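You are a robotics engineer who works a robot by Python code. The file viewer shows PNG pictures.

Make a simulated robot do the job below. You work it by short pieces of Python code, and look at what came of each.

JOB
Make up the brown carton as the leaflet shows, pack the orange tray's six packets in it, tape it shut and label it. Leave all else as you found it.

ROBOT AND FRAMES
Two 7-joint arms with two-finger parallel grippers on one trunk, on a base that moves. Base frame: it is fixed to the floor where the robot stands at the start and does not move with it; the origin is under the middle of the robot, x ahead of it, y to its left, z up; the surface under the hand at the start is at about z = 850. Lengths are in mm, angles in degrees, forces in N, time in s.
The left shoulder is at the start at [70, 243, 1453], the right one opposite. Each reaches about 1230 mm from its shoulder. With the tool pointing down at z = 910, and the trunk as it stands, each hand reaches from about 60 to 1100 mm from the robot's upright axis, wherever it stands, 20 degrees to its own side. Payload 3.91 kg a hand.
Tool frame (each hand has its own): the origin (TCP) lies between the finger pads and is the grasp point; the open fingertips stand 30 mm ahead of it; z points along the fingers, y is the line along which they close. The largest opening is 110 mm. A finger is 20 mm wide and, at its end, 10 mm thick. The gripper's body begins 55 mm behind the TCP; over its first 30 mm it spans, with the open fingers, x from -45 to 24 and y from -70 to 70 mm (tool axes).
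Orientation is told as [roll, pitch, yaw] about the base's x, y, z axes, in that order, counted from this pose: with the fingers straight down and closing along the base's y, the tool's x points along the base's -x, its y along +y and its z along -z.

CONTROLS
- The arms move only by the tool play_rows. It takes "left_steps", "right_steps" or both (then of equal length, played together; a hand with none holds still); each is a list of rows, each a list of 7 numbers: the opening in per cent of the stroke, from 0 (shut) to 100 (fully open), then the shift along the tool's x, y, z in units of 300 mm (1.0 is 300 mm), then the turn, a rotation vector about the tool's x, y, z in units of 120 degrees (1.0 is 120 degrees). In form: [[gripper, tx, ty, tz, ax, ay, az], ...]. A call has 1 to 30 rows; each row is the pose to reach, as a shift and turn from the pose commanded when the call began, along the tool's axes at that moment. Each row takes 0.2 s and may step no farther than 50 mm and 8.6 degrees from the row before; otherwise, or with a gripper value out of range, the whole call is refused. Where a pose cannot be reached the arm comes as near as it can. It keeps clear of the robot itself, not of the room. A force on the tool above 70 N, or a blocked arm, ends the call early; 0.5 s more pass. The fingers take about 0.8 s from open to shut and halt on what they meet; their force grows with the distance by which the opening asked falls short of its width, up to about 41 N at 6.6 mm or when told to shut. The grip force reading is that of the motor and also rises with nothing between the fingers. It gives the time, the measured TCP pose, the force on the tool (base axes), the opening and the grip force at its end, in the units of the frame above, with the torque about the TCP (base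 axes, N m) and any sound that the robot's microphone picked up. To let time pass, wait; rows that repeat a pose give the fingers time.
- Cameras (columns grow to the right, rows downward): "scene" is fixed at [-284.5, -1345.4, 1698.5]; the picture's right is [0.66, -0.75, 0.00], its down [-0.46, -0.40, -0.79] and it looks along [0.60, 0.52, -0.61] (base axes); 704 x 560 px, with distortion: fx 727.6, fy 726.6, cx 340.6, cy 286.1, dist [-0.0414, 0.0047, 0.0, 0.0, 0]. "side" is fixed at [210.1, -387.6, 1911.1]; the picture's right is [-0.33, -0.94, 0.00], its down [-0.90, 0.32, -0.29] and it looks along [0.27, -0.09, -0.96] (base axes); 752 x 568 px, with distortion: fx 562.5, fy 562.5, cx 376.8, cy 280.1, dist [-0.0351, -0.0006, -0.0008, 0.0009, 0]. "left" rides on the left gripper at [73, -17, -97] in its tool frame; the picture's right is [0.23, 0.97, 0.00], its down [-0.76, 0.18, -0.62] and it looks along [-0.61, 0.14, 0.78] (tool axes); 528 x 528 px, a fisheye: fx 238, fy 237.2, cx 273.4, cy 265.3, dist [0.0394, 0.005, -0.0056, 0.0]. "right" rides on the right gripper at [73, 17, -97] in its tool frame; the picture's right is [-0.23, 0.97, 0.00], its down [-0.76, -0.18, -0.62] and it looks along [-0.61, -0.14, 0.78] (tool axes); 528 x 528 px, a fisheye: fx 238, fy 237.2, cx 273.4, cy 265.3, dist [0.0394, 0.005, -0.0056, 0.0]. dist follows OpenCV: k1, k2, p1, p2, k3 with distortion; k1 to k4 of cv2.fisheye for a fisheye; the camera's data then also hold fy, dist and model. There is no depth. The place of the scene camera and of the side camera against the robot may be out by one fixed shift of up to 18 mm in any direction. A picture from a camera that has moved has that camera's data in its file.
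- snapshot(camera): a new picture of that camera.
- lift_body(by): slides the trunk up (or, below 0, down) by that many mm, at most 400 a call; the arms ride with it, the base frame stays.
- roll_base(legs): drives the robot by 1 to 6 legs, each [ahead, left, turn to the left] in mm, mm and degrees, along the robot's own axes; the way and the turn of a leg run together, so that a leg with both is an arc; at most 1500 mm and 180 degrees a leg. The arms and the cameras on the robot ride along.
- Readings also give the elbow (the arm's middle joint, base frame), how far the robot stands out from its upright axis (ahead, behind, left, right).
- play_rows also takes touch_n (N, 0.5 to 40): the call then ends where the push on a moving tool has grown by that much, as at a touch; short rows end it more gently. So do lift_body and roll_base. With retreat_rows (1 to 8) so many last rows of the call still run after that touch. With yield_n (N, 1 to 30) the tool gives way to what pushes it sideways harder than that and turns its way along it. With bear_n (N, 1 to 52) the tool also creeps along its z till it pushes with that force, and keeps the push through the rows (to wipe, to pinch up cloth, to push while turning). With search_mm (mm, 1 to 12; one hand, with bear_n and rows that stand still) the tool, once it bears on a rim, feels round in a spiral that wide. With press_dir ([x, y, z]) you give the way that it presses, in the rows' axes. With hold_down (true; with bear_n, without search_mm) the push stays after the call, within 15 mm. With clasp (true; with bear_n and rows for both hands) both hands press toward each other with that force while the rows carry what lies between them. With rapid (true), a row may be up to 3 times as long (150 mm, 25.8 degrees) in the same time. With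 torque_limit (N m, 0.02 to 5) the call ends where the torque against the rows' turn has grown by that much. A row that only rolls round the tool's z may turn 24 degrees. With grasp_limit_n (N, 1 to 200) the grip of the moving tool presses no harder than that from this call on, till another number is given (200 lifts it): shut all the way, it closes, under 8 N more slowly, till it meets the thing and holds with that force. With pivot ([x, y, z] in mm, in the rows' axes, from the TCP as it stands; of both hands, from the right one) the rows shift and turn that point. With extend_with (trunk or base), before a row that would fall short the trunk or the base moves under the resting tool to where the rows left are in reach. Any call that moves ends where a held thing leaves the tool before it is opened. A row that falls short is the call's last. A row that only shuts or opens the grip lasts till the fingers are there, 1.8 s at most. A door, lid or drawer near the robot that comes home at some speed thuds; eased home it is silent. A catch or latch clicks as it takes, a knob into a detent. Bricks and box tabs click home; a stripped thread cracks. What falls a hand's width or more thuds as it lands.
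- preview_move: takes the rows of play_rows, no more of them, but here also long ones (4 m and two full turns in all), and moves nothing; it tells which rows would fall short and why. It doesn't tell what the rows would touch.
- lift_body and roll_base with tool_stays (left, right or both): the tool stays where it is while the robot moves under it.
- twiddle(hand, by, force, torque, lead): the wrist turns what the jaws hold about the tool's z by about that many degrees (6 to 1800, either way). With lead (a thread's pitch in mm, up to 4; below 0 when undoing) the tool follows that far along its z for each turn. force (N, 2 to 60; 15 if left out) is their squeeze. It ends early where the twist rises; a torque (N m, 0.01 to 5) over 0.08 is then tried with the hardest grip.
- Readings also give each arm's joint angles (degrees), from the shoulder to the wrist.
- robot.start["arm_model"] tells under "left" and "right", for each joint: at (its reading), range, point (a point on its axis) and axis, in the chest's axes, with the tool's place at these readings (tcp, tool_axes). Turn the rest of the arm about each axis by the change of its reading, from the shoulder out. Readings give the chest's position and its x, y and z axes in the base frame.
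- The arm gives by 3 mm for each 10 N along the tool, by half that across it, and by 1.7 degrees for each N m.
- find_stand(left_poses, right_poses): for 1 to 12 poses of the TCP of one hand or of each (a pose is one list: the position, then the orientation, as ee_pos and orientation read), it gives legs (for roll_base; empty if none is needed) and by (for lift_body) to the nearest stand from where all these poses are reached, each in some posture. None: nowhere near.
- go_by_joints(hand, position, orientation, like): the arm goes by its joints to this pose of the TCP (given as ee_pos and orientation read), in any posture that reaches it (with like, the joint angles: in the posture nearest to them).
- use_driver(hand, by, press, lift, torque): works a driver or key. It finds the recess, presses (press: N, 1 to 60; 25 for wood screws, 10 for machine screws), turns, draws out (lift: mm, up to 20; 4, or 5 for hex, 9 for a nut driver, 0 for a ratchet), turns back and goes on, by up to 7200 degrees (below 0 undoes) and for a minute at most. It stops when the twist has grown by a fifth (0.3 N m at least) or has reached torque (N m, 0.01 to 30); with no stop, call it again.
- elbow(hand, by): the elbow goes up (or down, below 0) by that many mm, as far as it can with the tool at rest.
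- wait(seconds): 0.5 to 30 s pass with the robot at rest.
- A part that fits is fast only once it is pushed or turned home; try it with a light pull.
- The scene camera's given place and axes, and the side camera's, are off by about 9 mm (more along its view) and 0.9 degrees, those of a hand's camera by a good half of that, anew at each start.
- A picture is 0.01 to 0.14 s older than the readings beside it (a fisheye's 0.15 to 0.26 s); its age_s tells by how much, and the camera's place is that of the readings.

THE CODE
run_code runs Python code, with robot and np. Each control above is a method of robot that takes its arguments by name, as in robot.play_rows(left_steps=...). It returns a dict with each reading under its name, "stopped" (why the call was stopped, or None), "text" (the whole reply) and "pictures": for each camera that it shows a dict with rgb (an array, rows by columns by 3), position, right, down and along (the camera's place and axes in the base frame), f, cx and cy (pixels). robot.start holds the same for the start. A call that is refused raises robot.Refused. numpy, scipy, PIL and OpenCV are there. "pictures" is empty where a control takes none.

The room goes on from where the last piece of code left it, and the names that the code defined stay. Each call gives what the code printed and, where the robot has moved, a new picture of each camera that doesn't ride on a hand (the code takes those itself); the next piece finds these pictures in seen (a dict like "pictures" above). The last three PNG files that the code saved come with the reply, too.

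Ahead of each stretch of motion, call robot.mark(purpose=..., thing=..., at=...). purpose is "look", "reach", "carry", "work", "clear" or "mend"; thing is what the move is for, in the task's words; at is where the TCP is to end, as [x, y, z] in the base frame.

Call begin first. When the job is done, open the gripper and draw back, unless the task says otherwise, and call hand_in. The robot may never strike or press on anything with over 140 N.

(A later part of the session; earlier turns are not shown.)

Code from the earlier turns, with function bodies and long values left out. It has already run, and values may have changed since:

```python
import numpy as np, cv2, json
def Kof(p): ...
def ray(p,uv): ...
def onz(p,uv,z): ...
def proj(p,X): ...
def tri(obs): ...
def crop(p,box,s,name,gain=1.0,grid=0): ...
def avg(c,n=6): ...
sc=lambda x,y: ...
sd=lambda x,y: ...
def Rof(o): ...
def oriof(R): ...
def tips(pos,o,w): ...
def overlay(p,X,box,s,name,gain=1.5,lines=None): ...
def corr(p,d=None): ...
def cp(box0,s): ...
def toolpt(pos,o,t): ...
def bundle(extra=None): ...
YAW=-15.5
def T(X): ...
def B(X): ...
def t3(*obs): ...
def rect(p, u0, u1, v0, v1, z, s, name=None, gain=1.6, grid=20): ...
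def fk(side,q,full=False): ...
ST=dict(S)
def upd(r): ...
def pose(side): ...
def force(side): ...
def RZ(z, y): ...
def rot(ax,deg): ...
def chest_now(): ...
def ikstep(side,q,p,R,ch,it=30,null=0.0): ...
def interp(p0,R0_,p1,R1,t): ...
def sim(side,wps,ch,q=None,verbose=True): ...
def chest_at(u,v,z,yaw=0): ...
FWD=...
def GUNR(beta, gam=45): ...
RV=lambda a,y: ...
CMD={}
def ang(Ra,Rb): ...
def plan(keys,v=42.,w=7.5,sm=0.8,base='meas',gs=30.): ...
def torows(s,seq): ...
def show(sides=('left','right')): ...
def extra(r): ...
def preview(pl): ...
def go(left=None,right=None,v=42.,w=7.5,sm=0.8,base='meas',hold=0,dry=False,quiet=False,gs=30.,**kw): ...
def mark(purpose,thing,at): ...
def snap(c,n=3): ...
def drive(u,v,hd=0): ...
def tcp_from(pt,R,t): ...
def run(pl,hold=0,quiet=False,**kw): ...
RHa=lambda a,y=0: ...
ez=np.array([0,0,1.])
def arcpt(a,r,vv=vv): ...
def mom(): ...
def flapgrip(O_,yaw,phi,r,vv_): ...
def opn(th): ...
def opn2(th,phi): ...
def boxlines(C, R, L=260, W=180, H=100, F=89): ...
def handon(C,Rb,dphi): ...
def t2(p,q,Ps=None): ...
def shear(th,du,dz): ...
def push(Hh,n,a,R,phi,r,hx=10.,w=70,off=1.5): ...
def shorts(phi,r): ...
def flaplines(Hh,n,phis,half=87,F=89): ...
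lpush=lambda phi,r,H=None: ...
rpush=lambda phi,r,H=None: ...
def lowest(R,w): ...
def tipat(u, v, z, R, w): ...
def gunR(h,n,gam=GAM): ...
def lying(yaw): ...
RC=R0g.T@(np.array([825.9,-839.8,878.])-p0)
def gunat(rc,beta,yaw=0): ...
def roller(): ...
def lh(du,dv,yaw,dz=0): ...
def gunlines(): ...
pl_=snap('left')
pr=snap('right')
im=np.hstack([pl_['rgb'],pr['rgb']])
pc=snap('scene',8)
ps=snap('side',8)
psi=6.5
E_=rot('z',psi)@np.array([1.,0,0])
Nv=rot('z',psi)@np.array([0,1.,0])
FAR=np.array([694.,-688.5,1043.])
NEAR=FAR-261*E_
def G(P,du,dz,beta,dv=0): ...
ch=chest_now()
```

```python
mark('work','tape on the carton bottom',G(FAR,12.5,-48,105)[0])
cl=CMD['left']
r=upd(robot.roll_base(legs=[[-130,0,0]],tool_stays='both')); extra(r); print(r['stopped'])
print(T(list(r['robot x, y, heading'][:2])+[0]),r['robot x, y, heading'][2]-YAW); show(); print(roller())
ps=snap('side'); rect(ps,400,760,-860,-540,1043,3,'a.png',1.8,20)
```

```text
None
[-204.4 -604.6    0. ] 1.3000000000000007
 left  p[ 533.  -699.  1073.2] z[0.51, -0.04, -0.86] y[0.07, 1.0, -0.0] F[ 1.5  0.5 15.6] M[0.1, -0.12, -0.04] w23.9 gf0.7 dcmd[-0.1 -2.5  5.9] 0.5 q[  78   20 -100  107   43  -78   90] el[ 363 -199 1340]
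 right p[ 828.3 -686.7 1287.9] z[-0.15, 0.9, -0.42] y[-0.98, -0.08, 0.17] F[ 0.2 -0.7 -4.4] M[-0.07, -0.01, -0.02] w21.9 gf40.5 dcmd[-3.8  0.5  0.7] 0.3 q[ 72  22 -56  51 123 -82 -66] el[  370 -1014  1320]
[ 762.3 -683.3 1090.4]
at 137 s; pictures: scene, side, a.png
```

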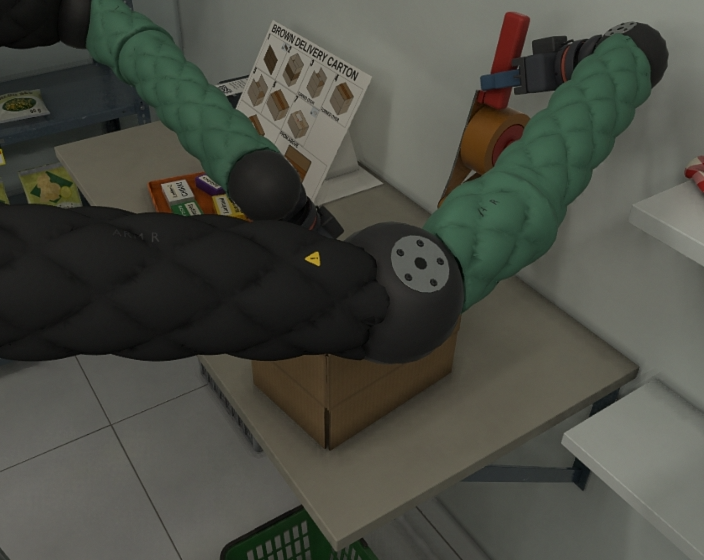

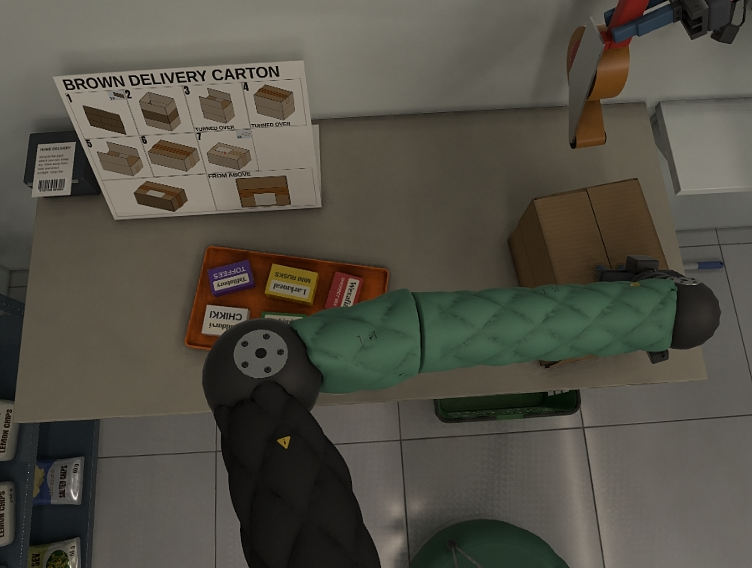

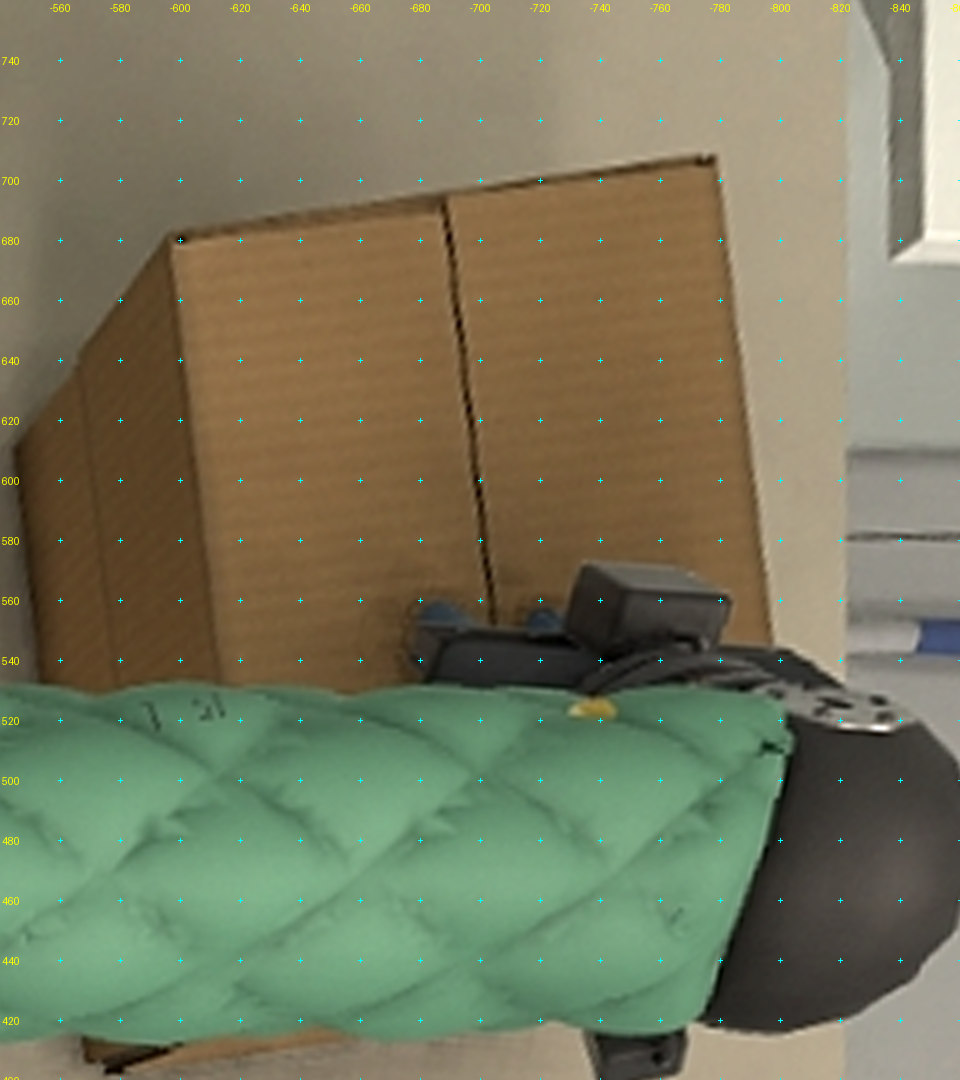

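```python
CMD['left']=(np.array([532.5,-699,1067.]),pose('left')[1])
FAR=np.array([694.8,-688.5,1043.]); psi=7.0; E_=rot('z',psi)@np.array([1.,0,0]); Nv=rot('z',psi)@np.array([0,1.,0]); NEAR=FAR-261*E_
def G(P,du,dz,beta,dv=1.0,yaw=None): return gunat(P+du*E_+dz*ez+dv*Nv,beta,psi if yaw is None else yaw)
mark('work','tape on the carton bottom',G(FAR,12.5,-48,105)[0])
pL=CMD['left'][0]
r=go(right=[G(FAR,34,-44,105,yaw=7.8),G(FAR,18,-49,105,yaw=7.8),G(FAR,5,-49,105,yaw=7.8)],left=[(pL+[1.5,0,-2],None,None),None,None],v=[35,14,6],base={'left':'cmd','right':'meas'},hold=2)
print(roller(), (roller()-FAR)@E_, (roller()-FAR)@Nv)
```

```text
> left_mean force: [-4.61, 1.09, 6.78]
  > right_mean force: [7.1, -0.66, -4.06]
  > left joints allow a turn about the tool's z of: [290.0, -140.0]
  > right joints allow a turn about the tool's z of: [250.0, -100.0]
  > heard: rip
t 139.5 rows 11
 left  p[ 533.7 -699.  1075.4] z[0.5, -0.04, -0.86] y[0.07, 1.0, -0.01] F[-5.8  0.3  6.5] M[0.03, 0.08, -0.01] w24.0 gf0.0 dcmd[-0.3  0.  10.4] 0.3 q[ 78  20 -99 107  43 -78  89] el[ 365 -200 1339]
 right p[ 783.7 -683.7 1186.2] z[-0.21, 0.89, -0.41] y[-0.97, -0.13, 0.21] F[ 7.   0.8 -4.2] M[0.18, -1.39, -0.17] w22.0 gf40.6 dcmd[0.1 0.8 1.6] 2.7 q[ 65  24 -56  56 123 -81 -68] el[  342 -1033  1259]
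[ 708.6 -684.3  991.9] 14.182671289351385 2.5323928281910675
at 140 s; pictures: scene, side
```

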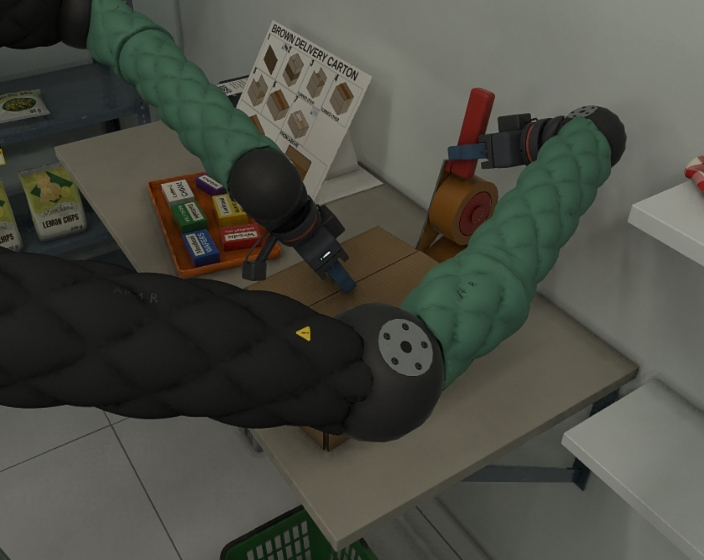

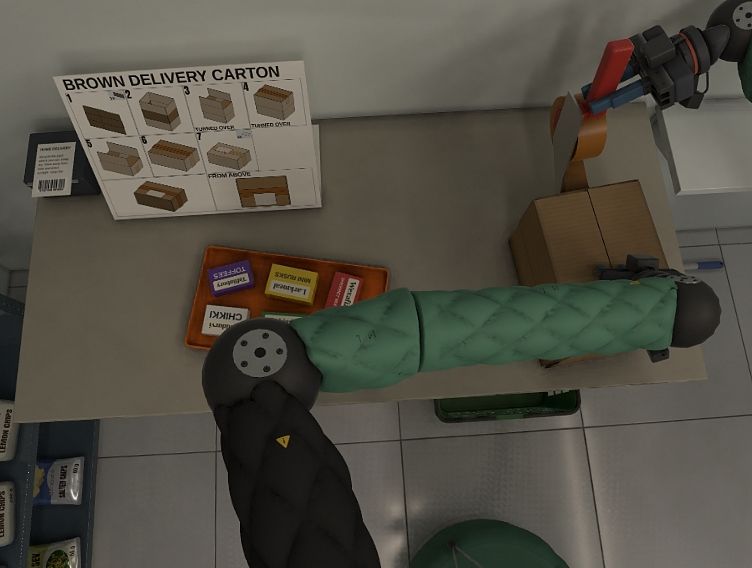

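```python
ps=snap('side'); rect(ps,600,800,-820,-560,1043,4,'a.png',1.8,20)
pc=snap('scene'); crop(pc,(330,150,520,330),5,'b.png',1.5,20)
pr=snap('right'); pl_=snap('left'); crop(np.hstack([pl_['rgb'],pr['rgb']]),(0,0,1056,528),1.4,'c.png',1.3)
print(r['text'])
```

```text
t: 139.5
left_ee_pos: [327.5, -816.2, 1075.4]
left_orientation: [-0.4, -30.3, -19.5]
left_ft_force: [-5.5, 1.8, 6.5]
left_mean force: [-4.61, 1.09, 6.78]
left_moment: [0.05, 0.07, -0.01]
left_grip_width: 24.0
left_gripper_force: 0.0
left_joint angles: [77.9, 20.1, -99.4, 106.7, 43.4, -78.1, 89.4]
left_elbow: [298.1, -290.6, 1339.2]
right_ee_pos: [572.5, -868.3, 1186.2]
right_orientation: [27.5, -62.5, 57.6]
right_ft_force: [7.0, -1.1, -4.2]
right_mean force: [7.1, -0.66, -4.06]
right_moment: [-0.2, -1.39, -0.17]
right_grip_width: 22.0
right_gripper_force: 40.6
right_joint angles: [64.8, 24.2, -56.1, 55.9, 122.7, -81.4, -68.1]
right_elbow: [53.8, -1086.6, 1259.3]
left joints allow a turn about the tool's z of: [290.0, -140.0]
right joints allow a turn about the tool's z of: [250.0, -100.0]
trunk travel left (down, up): [-901.0, 39.0]
robot x, y, heading: [-358.4, -528.1, -14.2]
stands out: [1079.0, 270.0, 468.0, 535.0]
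chest position: [-342.4, -536.8, 1453.9]
chest axes: [[0.9693, -0.2458, -0.0119], [0.2458, 0.9693, 0.0013], [0.0112, -0.0042, 0.9999]]
heard: rip
at 140 s; pictures: a.png, b.png, c.png
```

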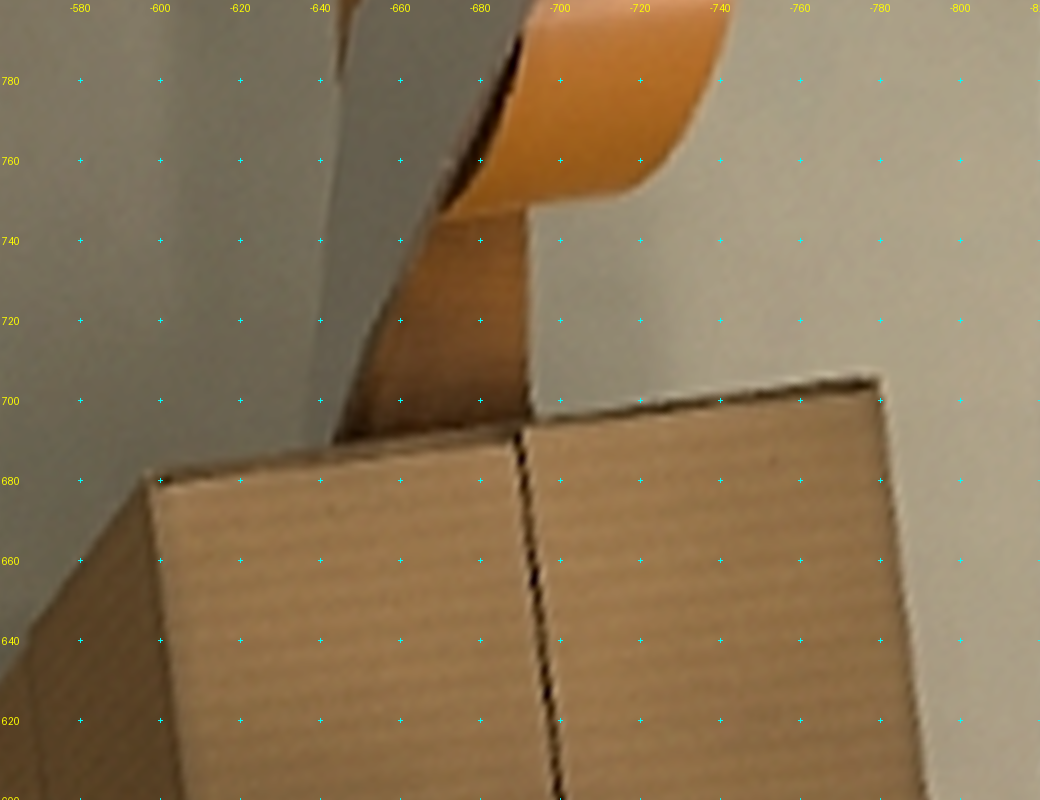

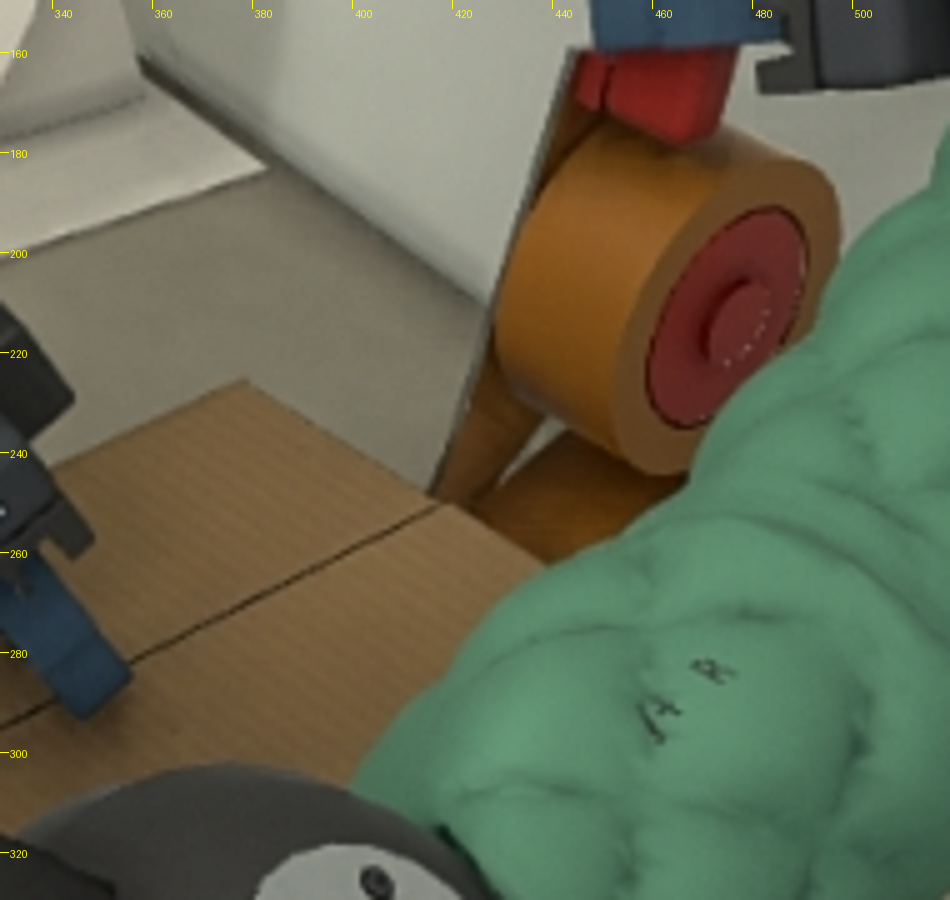

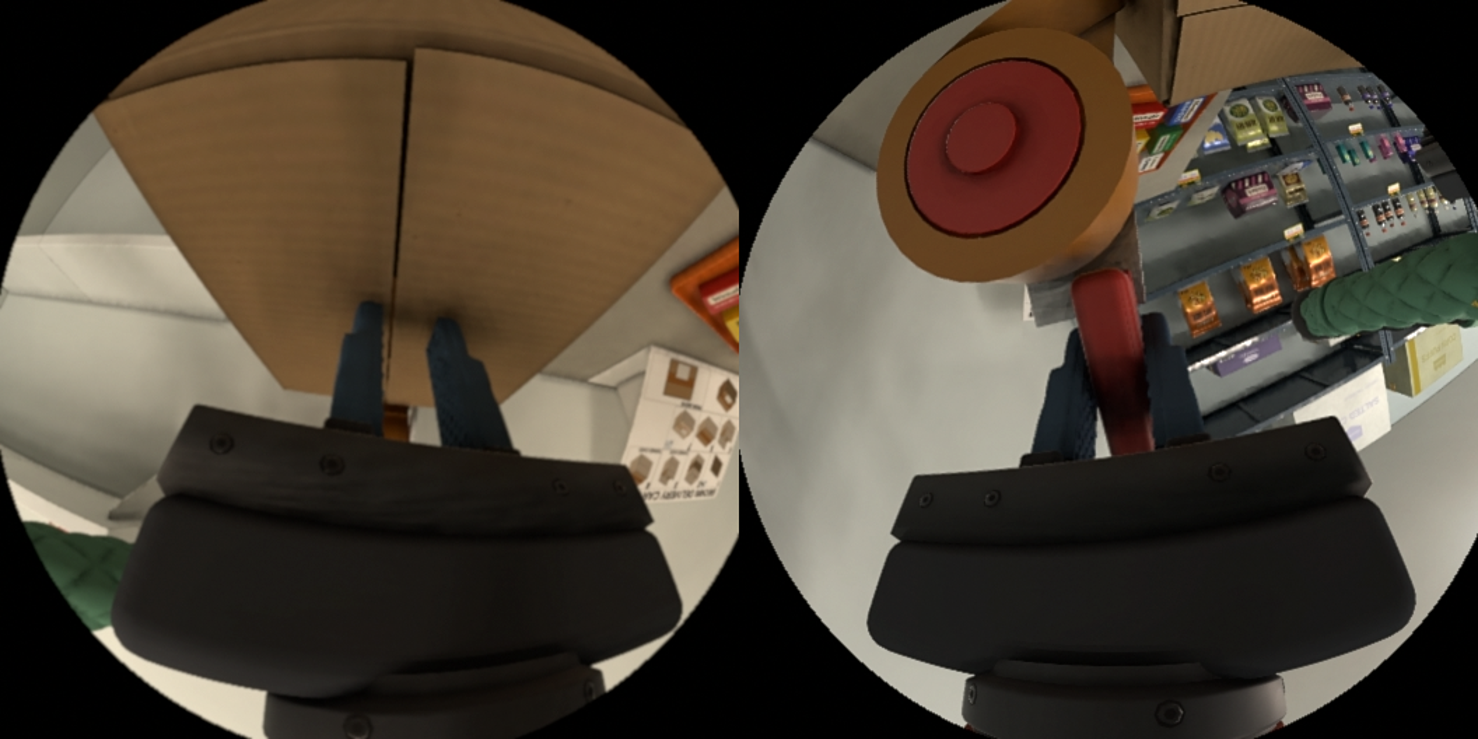

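```python
CMD['left']=(np.array([535.3,-699,1072.5]),pose('left')[1])
mark('work','tape on the carton bottom',G(FAR,-90,12.5,82)[0])
r=go(left=[([535.,-699,1065.],None,None),None],right=[G(FAR,5.5,-47,105,0,7.8),G(FAR,5.5,-18,105,-1,7.8)],v=[5,9],base='cmd',sm=0.6)
print(roller(), (roller()-FAR)@E_, (roller()-FAR)@Nv)
f=force('right')
if f[2]>-12 and force('left')[2]>12:
    r=go(right=[G(FAR,5.5,-1,105,-1,7.5),G(FAR,3,6,104,-1),G(FAR,-3,8,102,-1),G(FAR,-30,7.5,95,-1)],v=[8,5,5,9],base='cmd',sm=0.5)
    print(roller(), (roller()-FAR)@E_, (roller()-FAR)@Nv); show(('left',))
ps=snap('side'); rect(ps,560,800,-820,-560,1043,4,'a.png',1.8,20)
```

```text
> left joints allow a turn about the tool's z of: [290.0, -140.0]
  > right joints allow a turn about the tool's z of: [250.0, -110.0]
  > heard: rip
t 141.4 rows 7
 left  p[ 533.2 -698.5 1073.6] z[0.51, -0.04, -0.86] y[0.07, 1.0, -0.0] F[-2.9  0.8 22.7] M[0.1, -0.06, 0.03] w23.6 gf0.1 dcmd[-1.8  0.5  8.6] 0.6 q[  78   20 -100  106   43  -78   90] el[ 367 -202 1338]
 right p[ 783.9 -686.7 1215.6] z[-0.21, 0.89, -0.41] y[-0.97, -0.13, 0.22] F[ 6.5  0.8 -4.7] M[0.14, -1.33, -0.11] w22.0 gf41.1 dcmd[-0.5 -0.3 -0. ] 2.5 q[ 66  25 -56  57 124 -82 -66] el[  347 -1038  1271]
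[ 708.1 -687.5 1021.6] 13.331091184157144 -0.6752235362513304
  > right joints allow a turn about the tool's z of: [250.0, -110.0]
  > heard: rip
t 144.8 rows 15
 right p[ 715.7 -696.2 1260.1] z[-0.12, 0.9, -0.41] y[-0.99, -0.12, 0.03] F[9.4 2.3 9.8] M[0.55, -1.56, -0.1] w24.5 gf41.1 dcmd[ 0.6 -0.1  7.4] 3.4 q[ 62  34 -54  77 122 -72 -66] el[  299 -1112  1257]
[ 677.3 -689.  1055.5] -17.47292742807512 1.5963140196326204
 left  p[ 533.1 -698.7 1073.6] z[0.51, -0.04, -0.86] y[0.07, 1.0, -0.0] F[-1.8 -0.8 23. ] M[0.08, -0.1, -0.04] w23.6 gf0.0 dcmd[-1.9  0.3  8.6] 0.7 q[  78   20 -100  106   43  -78   89] el[ 367 -202 1338]
at 145 s; pictures: scene, side, a.png
```

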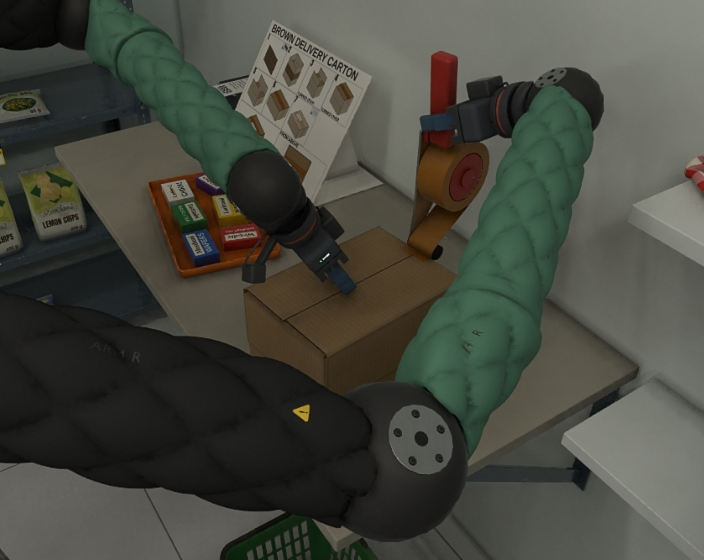

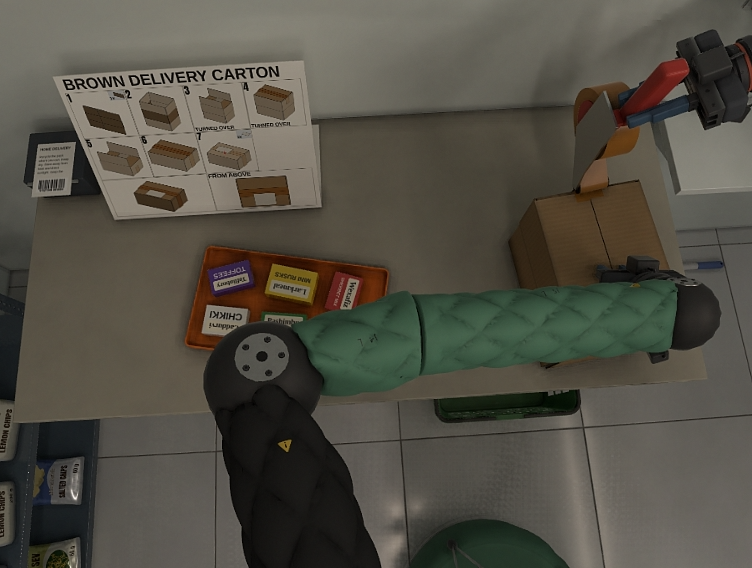

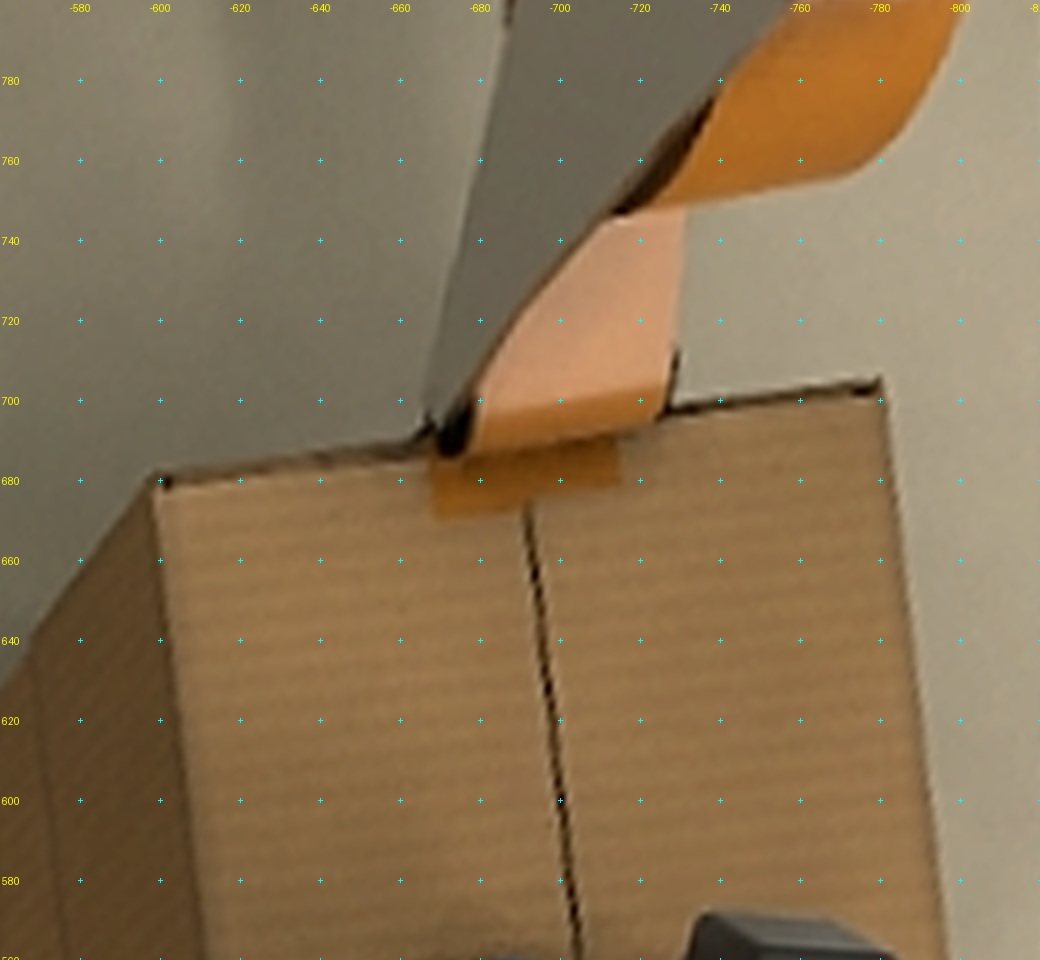

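```python
pc=snap('scene',8); ps=snap('side',8)
X,E=gunlines()
crop(pc,(380,190,480,290),10,'a.png',1.6,20)
overlay(pc,X,(370,100,510,290),5.5,'b.png',1.5,E)
overlay(ps,X,(550,70,670,230),6.5,'c.png',1.6,E)
```

```text
at 145 s; pictures: a.png, b.png, c.png
```

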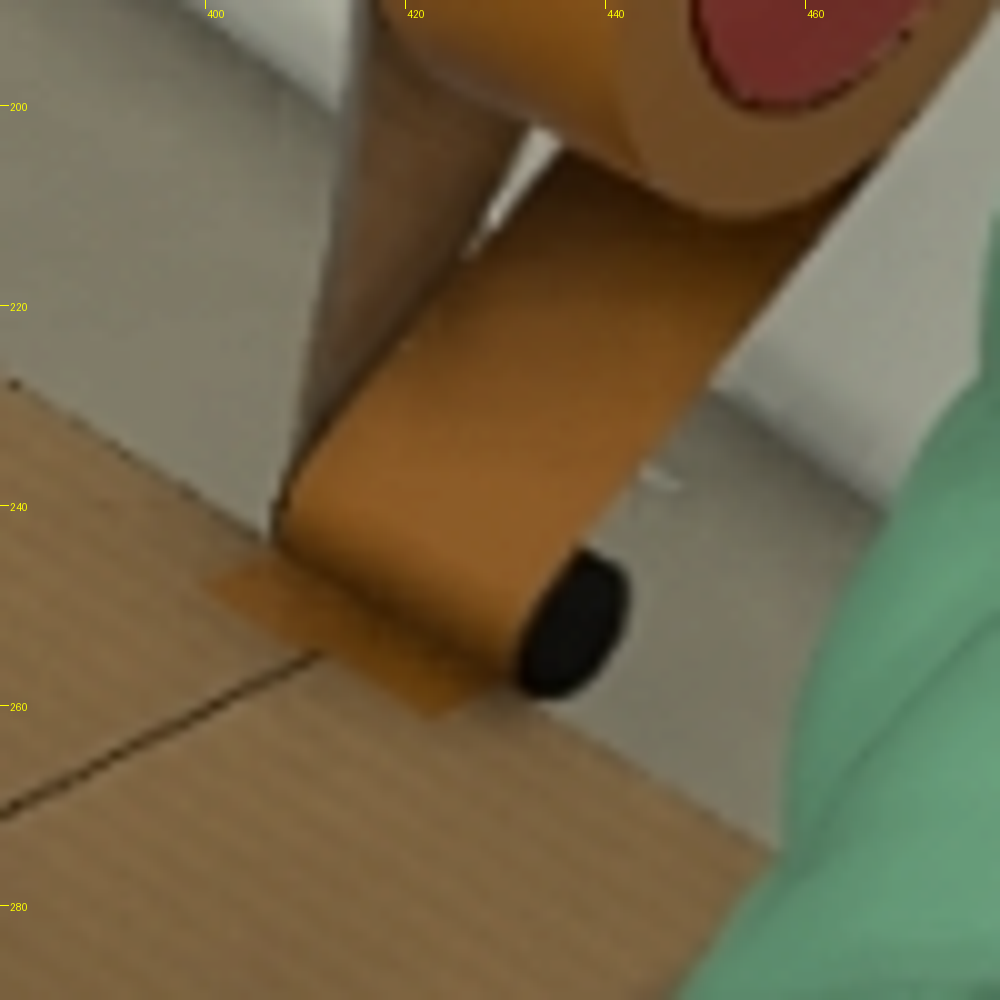

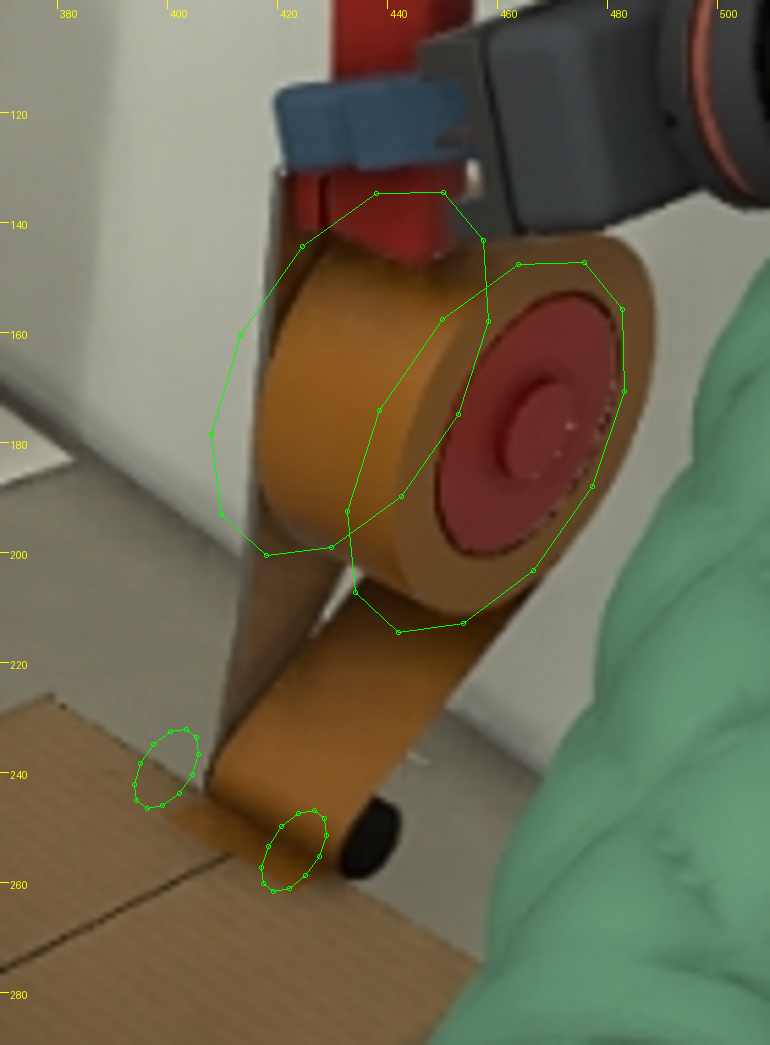

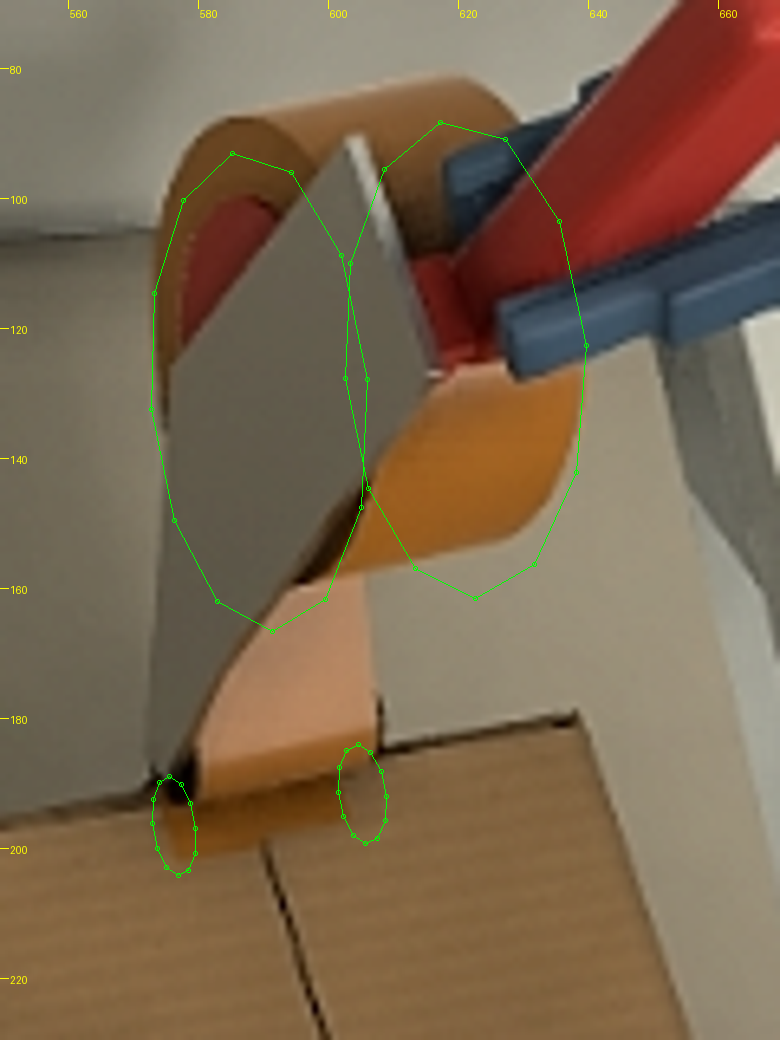

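```python
mark('work','tape on the carton bottom',G(FAR,-90,12.5,82)[0])
r=go(right=[G(FAR,-11,8,95,-1),G(FAR,-10,11,95,-1),G(FAR,-22,10,93,-1)],v=[8,2,6],base='cmd',sm=0.4)
print(roller(), (roller()-FAR)@E_, (roller()-FAR)@Nv)
pc=snap('scene',4); ps=snap('side',4)
X,E=gunlines()
overlay(pc,X,(350,100,510,300),5,'b.png',1.5,E)
overlay(ps,X,(550,70,670,240),6,'c.png',1.6,E)
```

```text
> right joints allow a turn about the tool's z of: [260.0, -110.0]
  > heard: rip
t 147.2 rows 9
 right p[ 714.1 -695.6 1258.6] z[-0.14, 0.9, -0.42] y[-0.99, -0.12, 0.06] F[1.8 0.2 3.1] M[0.04, 0.21, -0.01] w21.9 gf40.4 dcmd[-1.9  0.4  1.8] 0.6 q[ 62  34 -54  76 122 -73 -64] el[  303 -1112  1260]
[ 669.2 -691.6 1055.2] -25.83462222614423 0.04344723205728226
at 147 s; pictures: scene, side, b.png, c.png
```

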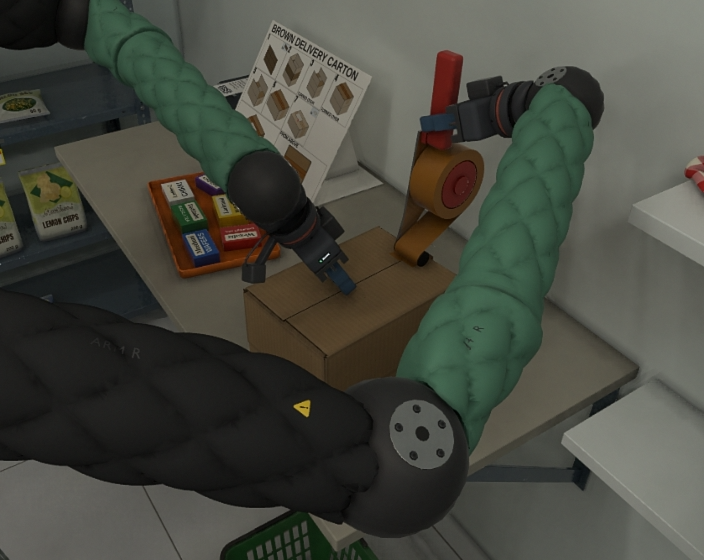

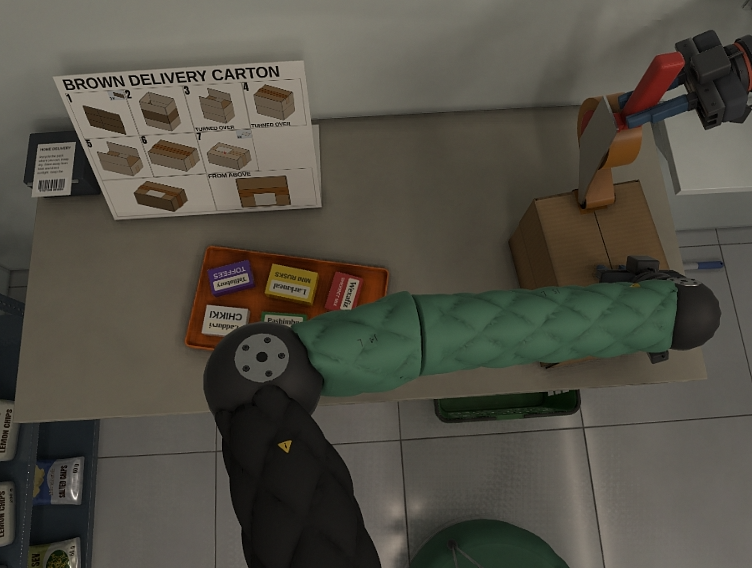

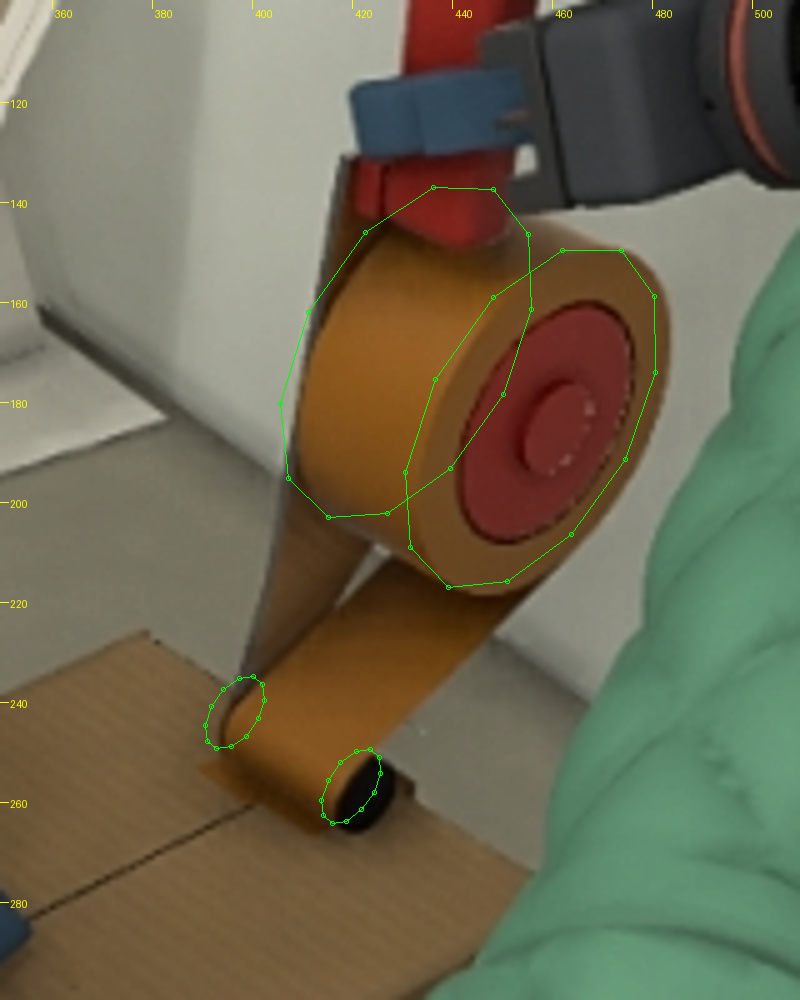

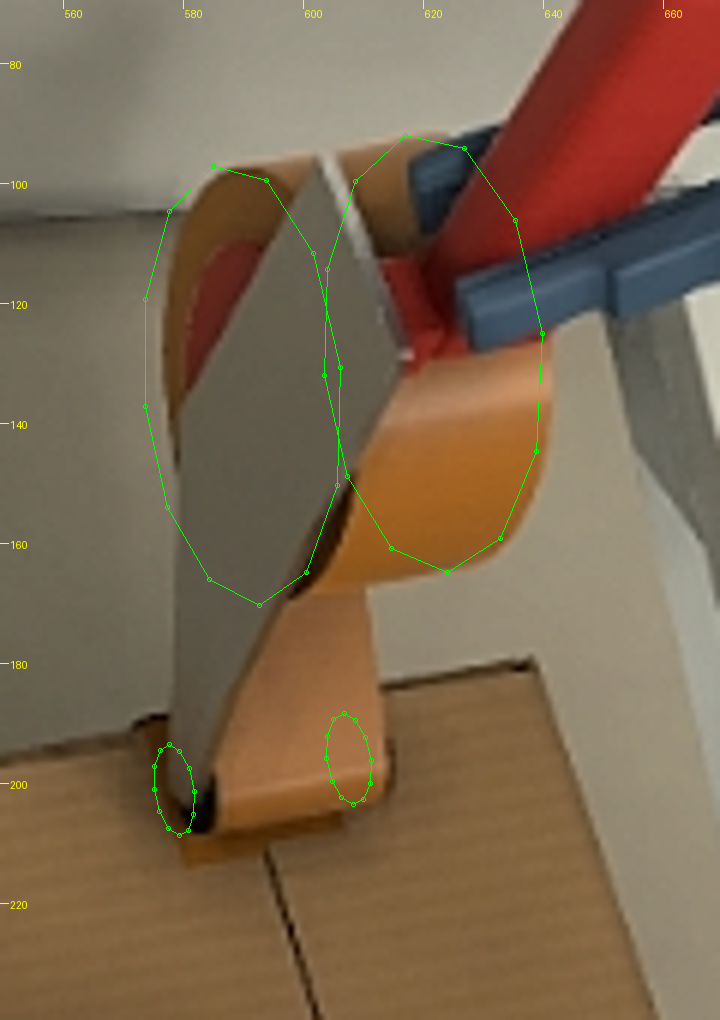

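```python
p,R=pose('right'); RC=RC+R.T@(-5.0*Nv); print(RC)
def handpts(p,R,w):
    pts=[(x,y,z) for x in(-24,24) for y in(-70,-35,0,35,70) for z in(-55,-85)]+[(-45,y,z) for y in(-25,25) for z in(-55,-85,-130)]+[(x,y,z) for x in(60,90) for y in(-35,35) for z in(-85,-115)]+[(x,s*(w/2+10),z) for x in(-10,10) for s in(-1,1) for z in(30,0,-55)]+[(50*np.cos(t),50*np.sin(t),z) for t in np.linspace(0,2*np.pi,12) for z in(-130,-190,-240)]
    return p+np.array(pts)@R.T
def gunclear(X,du,beta):
    a=(X-FAR)@E_; b=(X-FAR)@Nv; z=X[:,2]-1043
    front=du-15-np.clip(z,0,None)/np.tan(np.radians(beta))
    return np.maximum(front-a,np.abs(b)-32).min()
def LP(du,dv,dz,yaw,tilt,w):
    P=FAR+du*E_+dv*Nv; return tipat(P[0],P[1],1043+dz,rot('z',yaw)@FWD(tilt),w)
WL=[LP(-152,8,12,-8,30,26),LP(-152,52,16,-45,27,38),LP(-150,60,8,-72,25,44),LP(-150,60,-7.5,-72,25,44)]
pl=plan({'left':WL},base='cmd',v=[20,30,20,9])
print([int(gunclear(handpts(*q),-90,82)) for q in pl['left']], 'after',gunclear(handpts(*WL[-1]),-260,40))
mark('work','tape on the carton bottom',G(FAR,-90,12.5,82)[0])
r=go(right=[G(FAR,-40,9,90,0),G(FAR,-88,9,82,0)],v=12,base='cmd',sm=0.6)
print(roller(), (roller()-FAR)@E_, (roller()-FAR)@Nv)
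ps=snap('side'); rect(ps,500,800,-820,-560,1043,3.5,'a.png',1.8,20)
pc=snap('scene',4); X,E=gunlines(); overlay(pc,X,(300,100,510,330),4.5,'b.png',1.5,E)
```

```text
[184.8  31.4  90.6]
[26, 26, 24, 20, 19, 22, 27, 29, 28, 26, 25, 25, 25, 25] after 12.997548544695881
  > right joints allow a turn about the tool's z of: [260.0, -110.0]
  > heard: rip, rip
t 149.7 rows 11
 right p[ 611.  -705.  1262.2] z[-0.06, 0.91, -0.41] y[-0.98, -0.12, -0.13] F[0.6 0.4 3.9] M[0.15, -0.01, -0.01] w21.9 gf41.1 dcmd[ 0.6 -2.   2.1] 0.4 q[ 56  43 -52  97 118 -62 -65] el[  237 -1185  1238]
[ 607.  -700.3 1054.1] -88.60856739285788 -1.0036576091755731
at 150 s; pictures: scene, side, a.png, b.png
```

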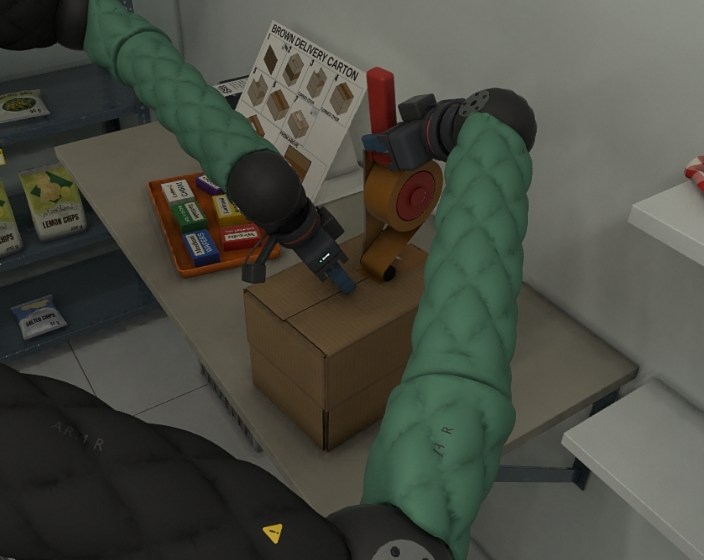

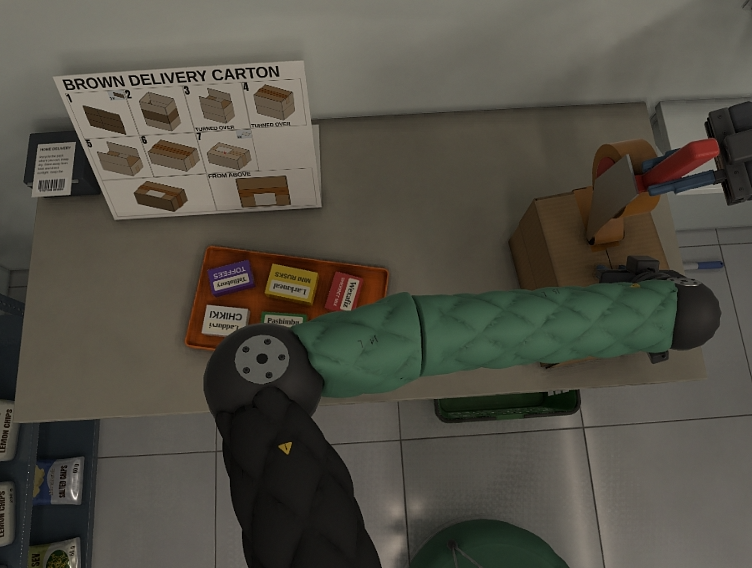

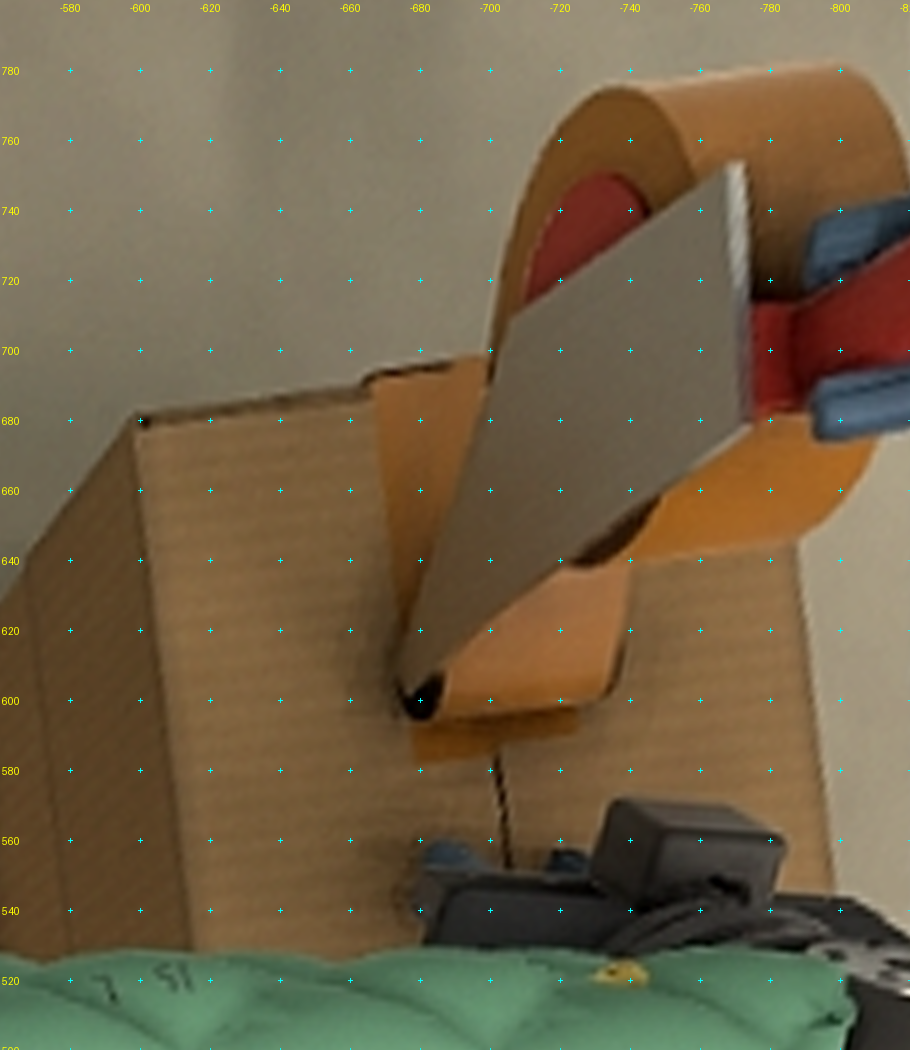

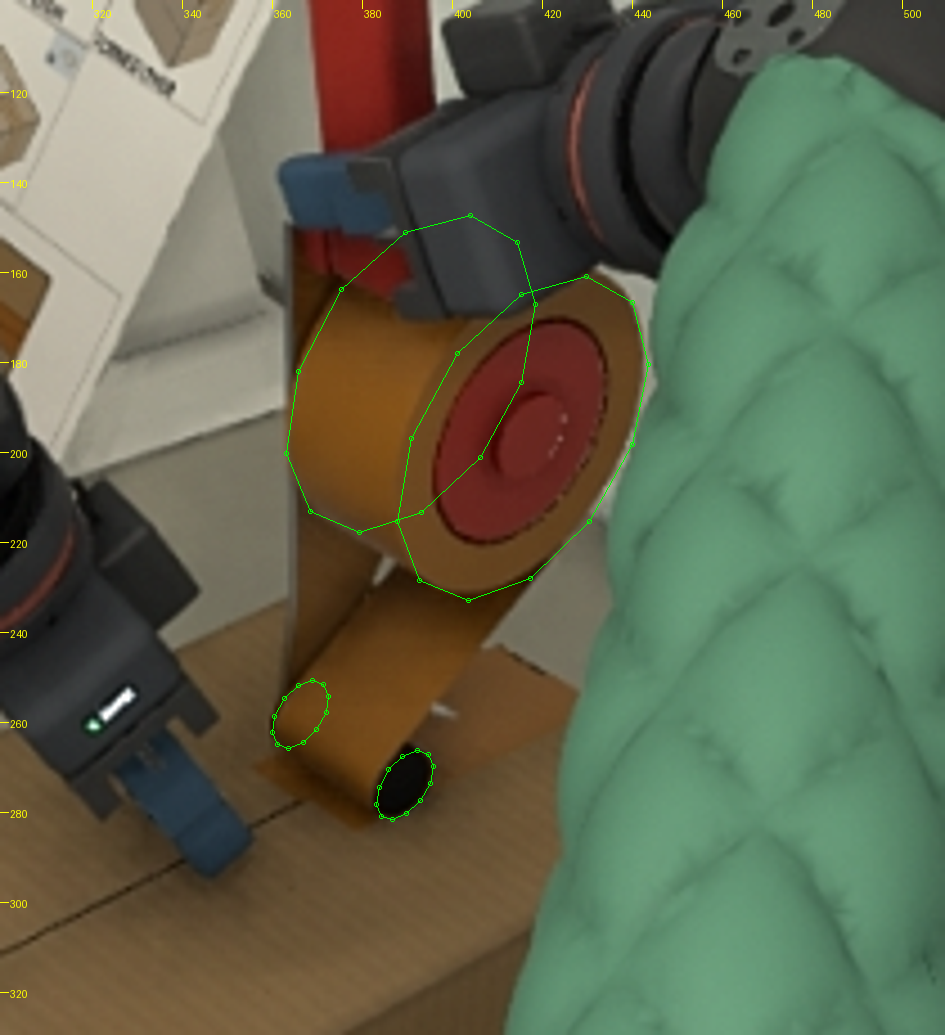

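```python
mark('work','hold the carton down beside the seam',WL[-1][0])
r=go(left=WL,base='cmd',v=[20,30,20,9],hold=1)
print(roller(),force('right'))
ps=snap('side'); rect(ps,400,760,-860,-540,1043,3,'a.png',1.8,20)
pl_=snap('left'); crop(pl_,(0,0,528,528),1.8,'b.png',1.3)
```

```text
> left joints allow a turn about the tool's z of: [170.0, -170.0]
  > heard: rip
t 153.4 rows 15
 left  p[ 534.2 -633.3 1075. ] z[0.13, -0.41, -0.9] y[0.95, 0.31, 0.0] F[ 1.8 -0.6 19.2] M[-0.08, -0.02, 0.05] w45.7 gf5.5 dcmd[-0.5  1.9  8.1] 0.4 q[  86   31 -107  105   79  -47    4] el[ 339 -109 1410]
[ 606.3 -700.  1054.5] [-0.2  0.5  5.9]
at 153 s; pictures: scene, side, a.png, b.png
```

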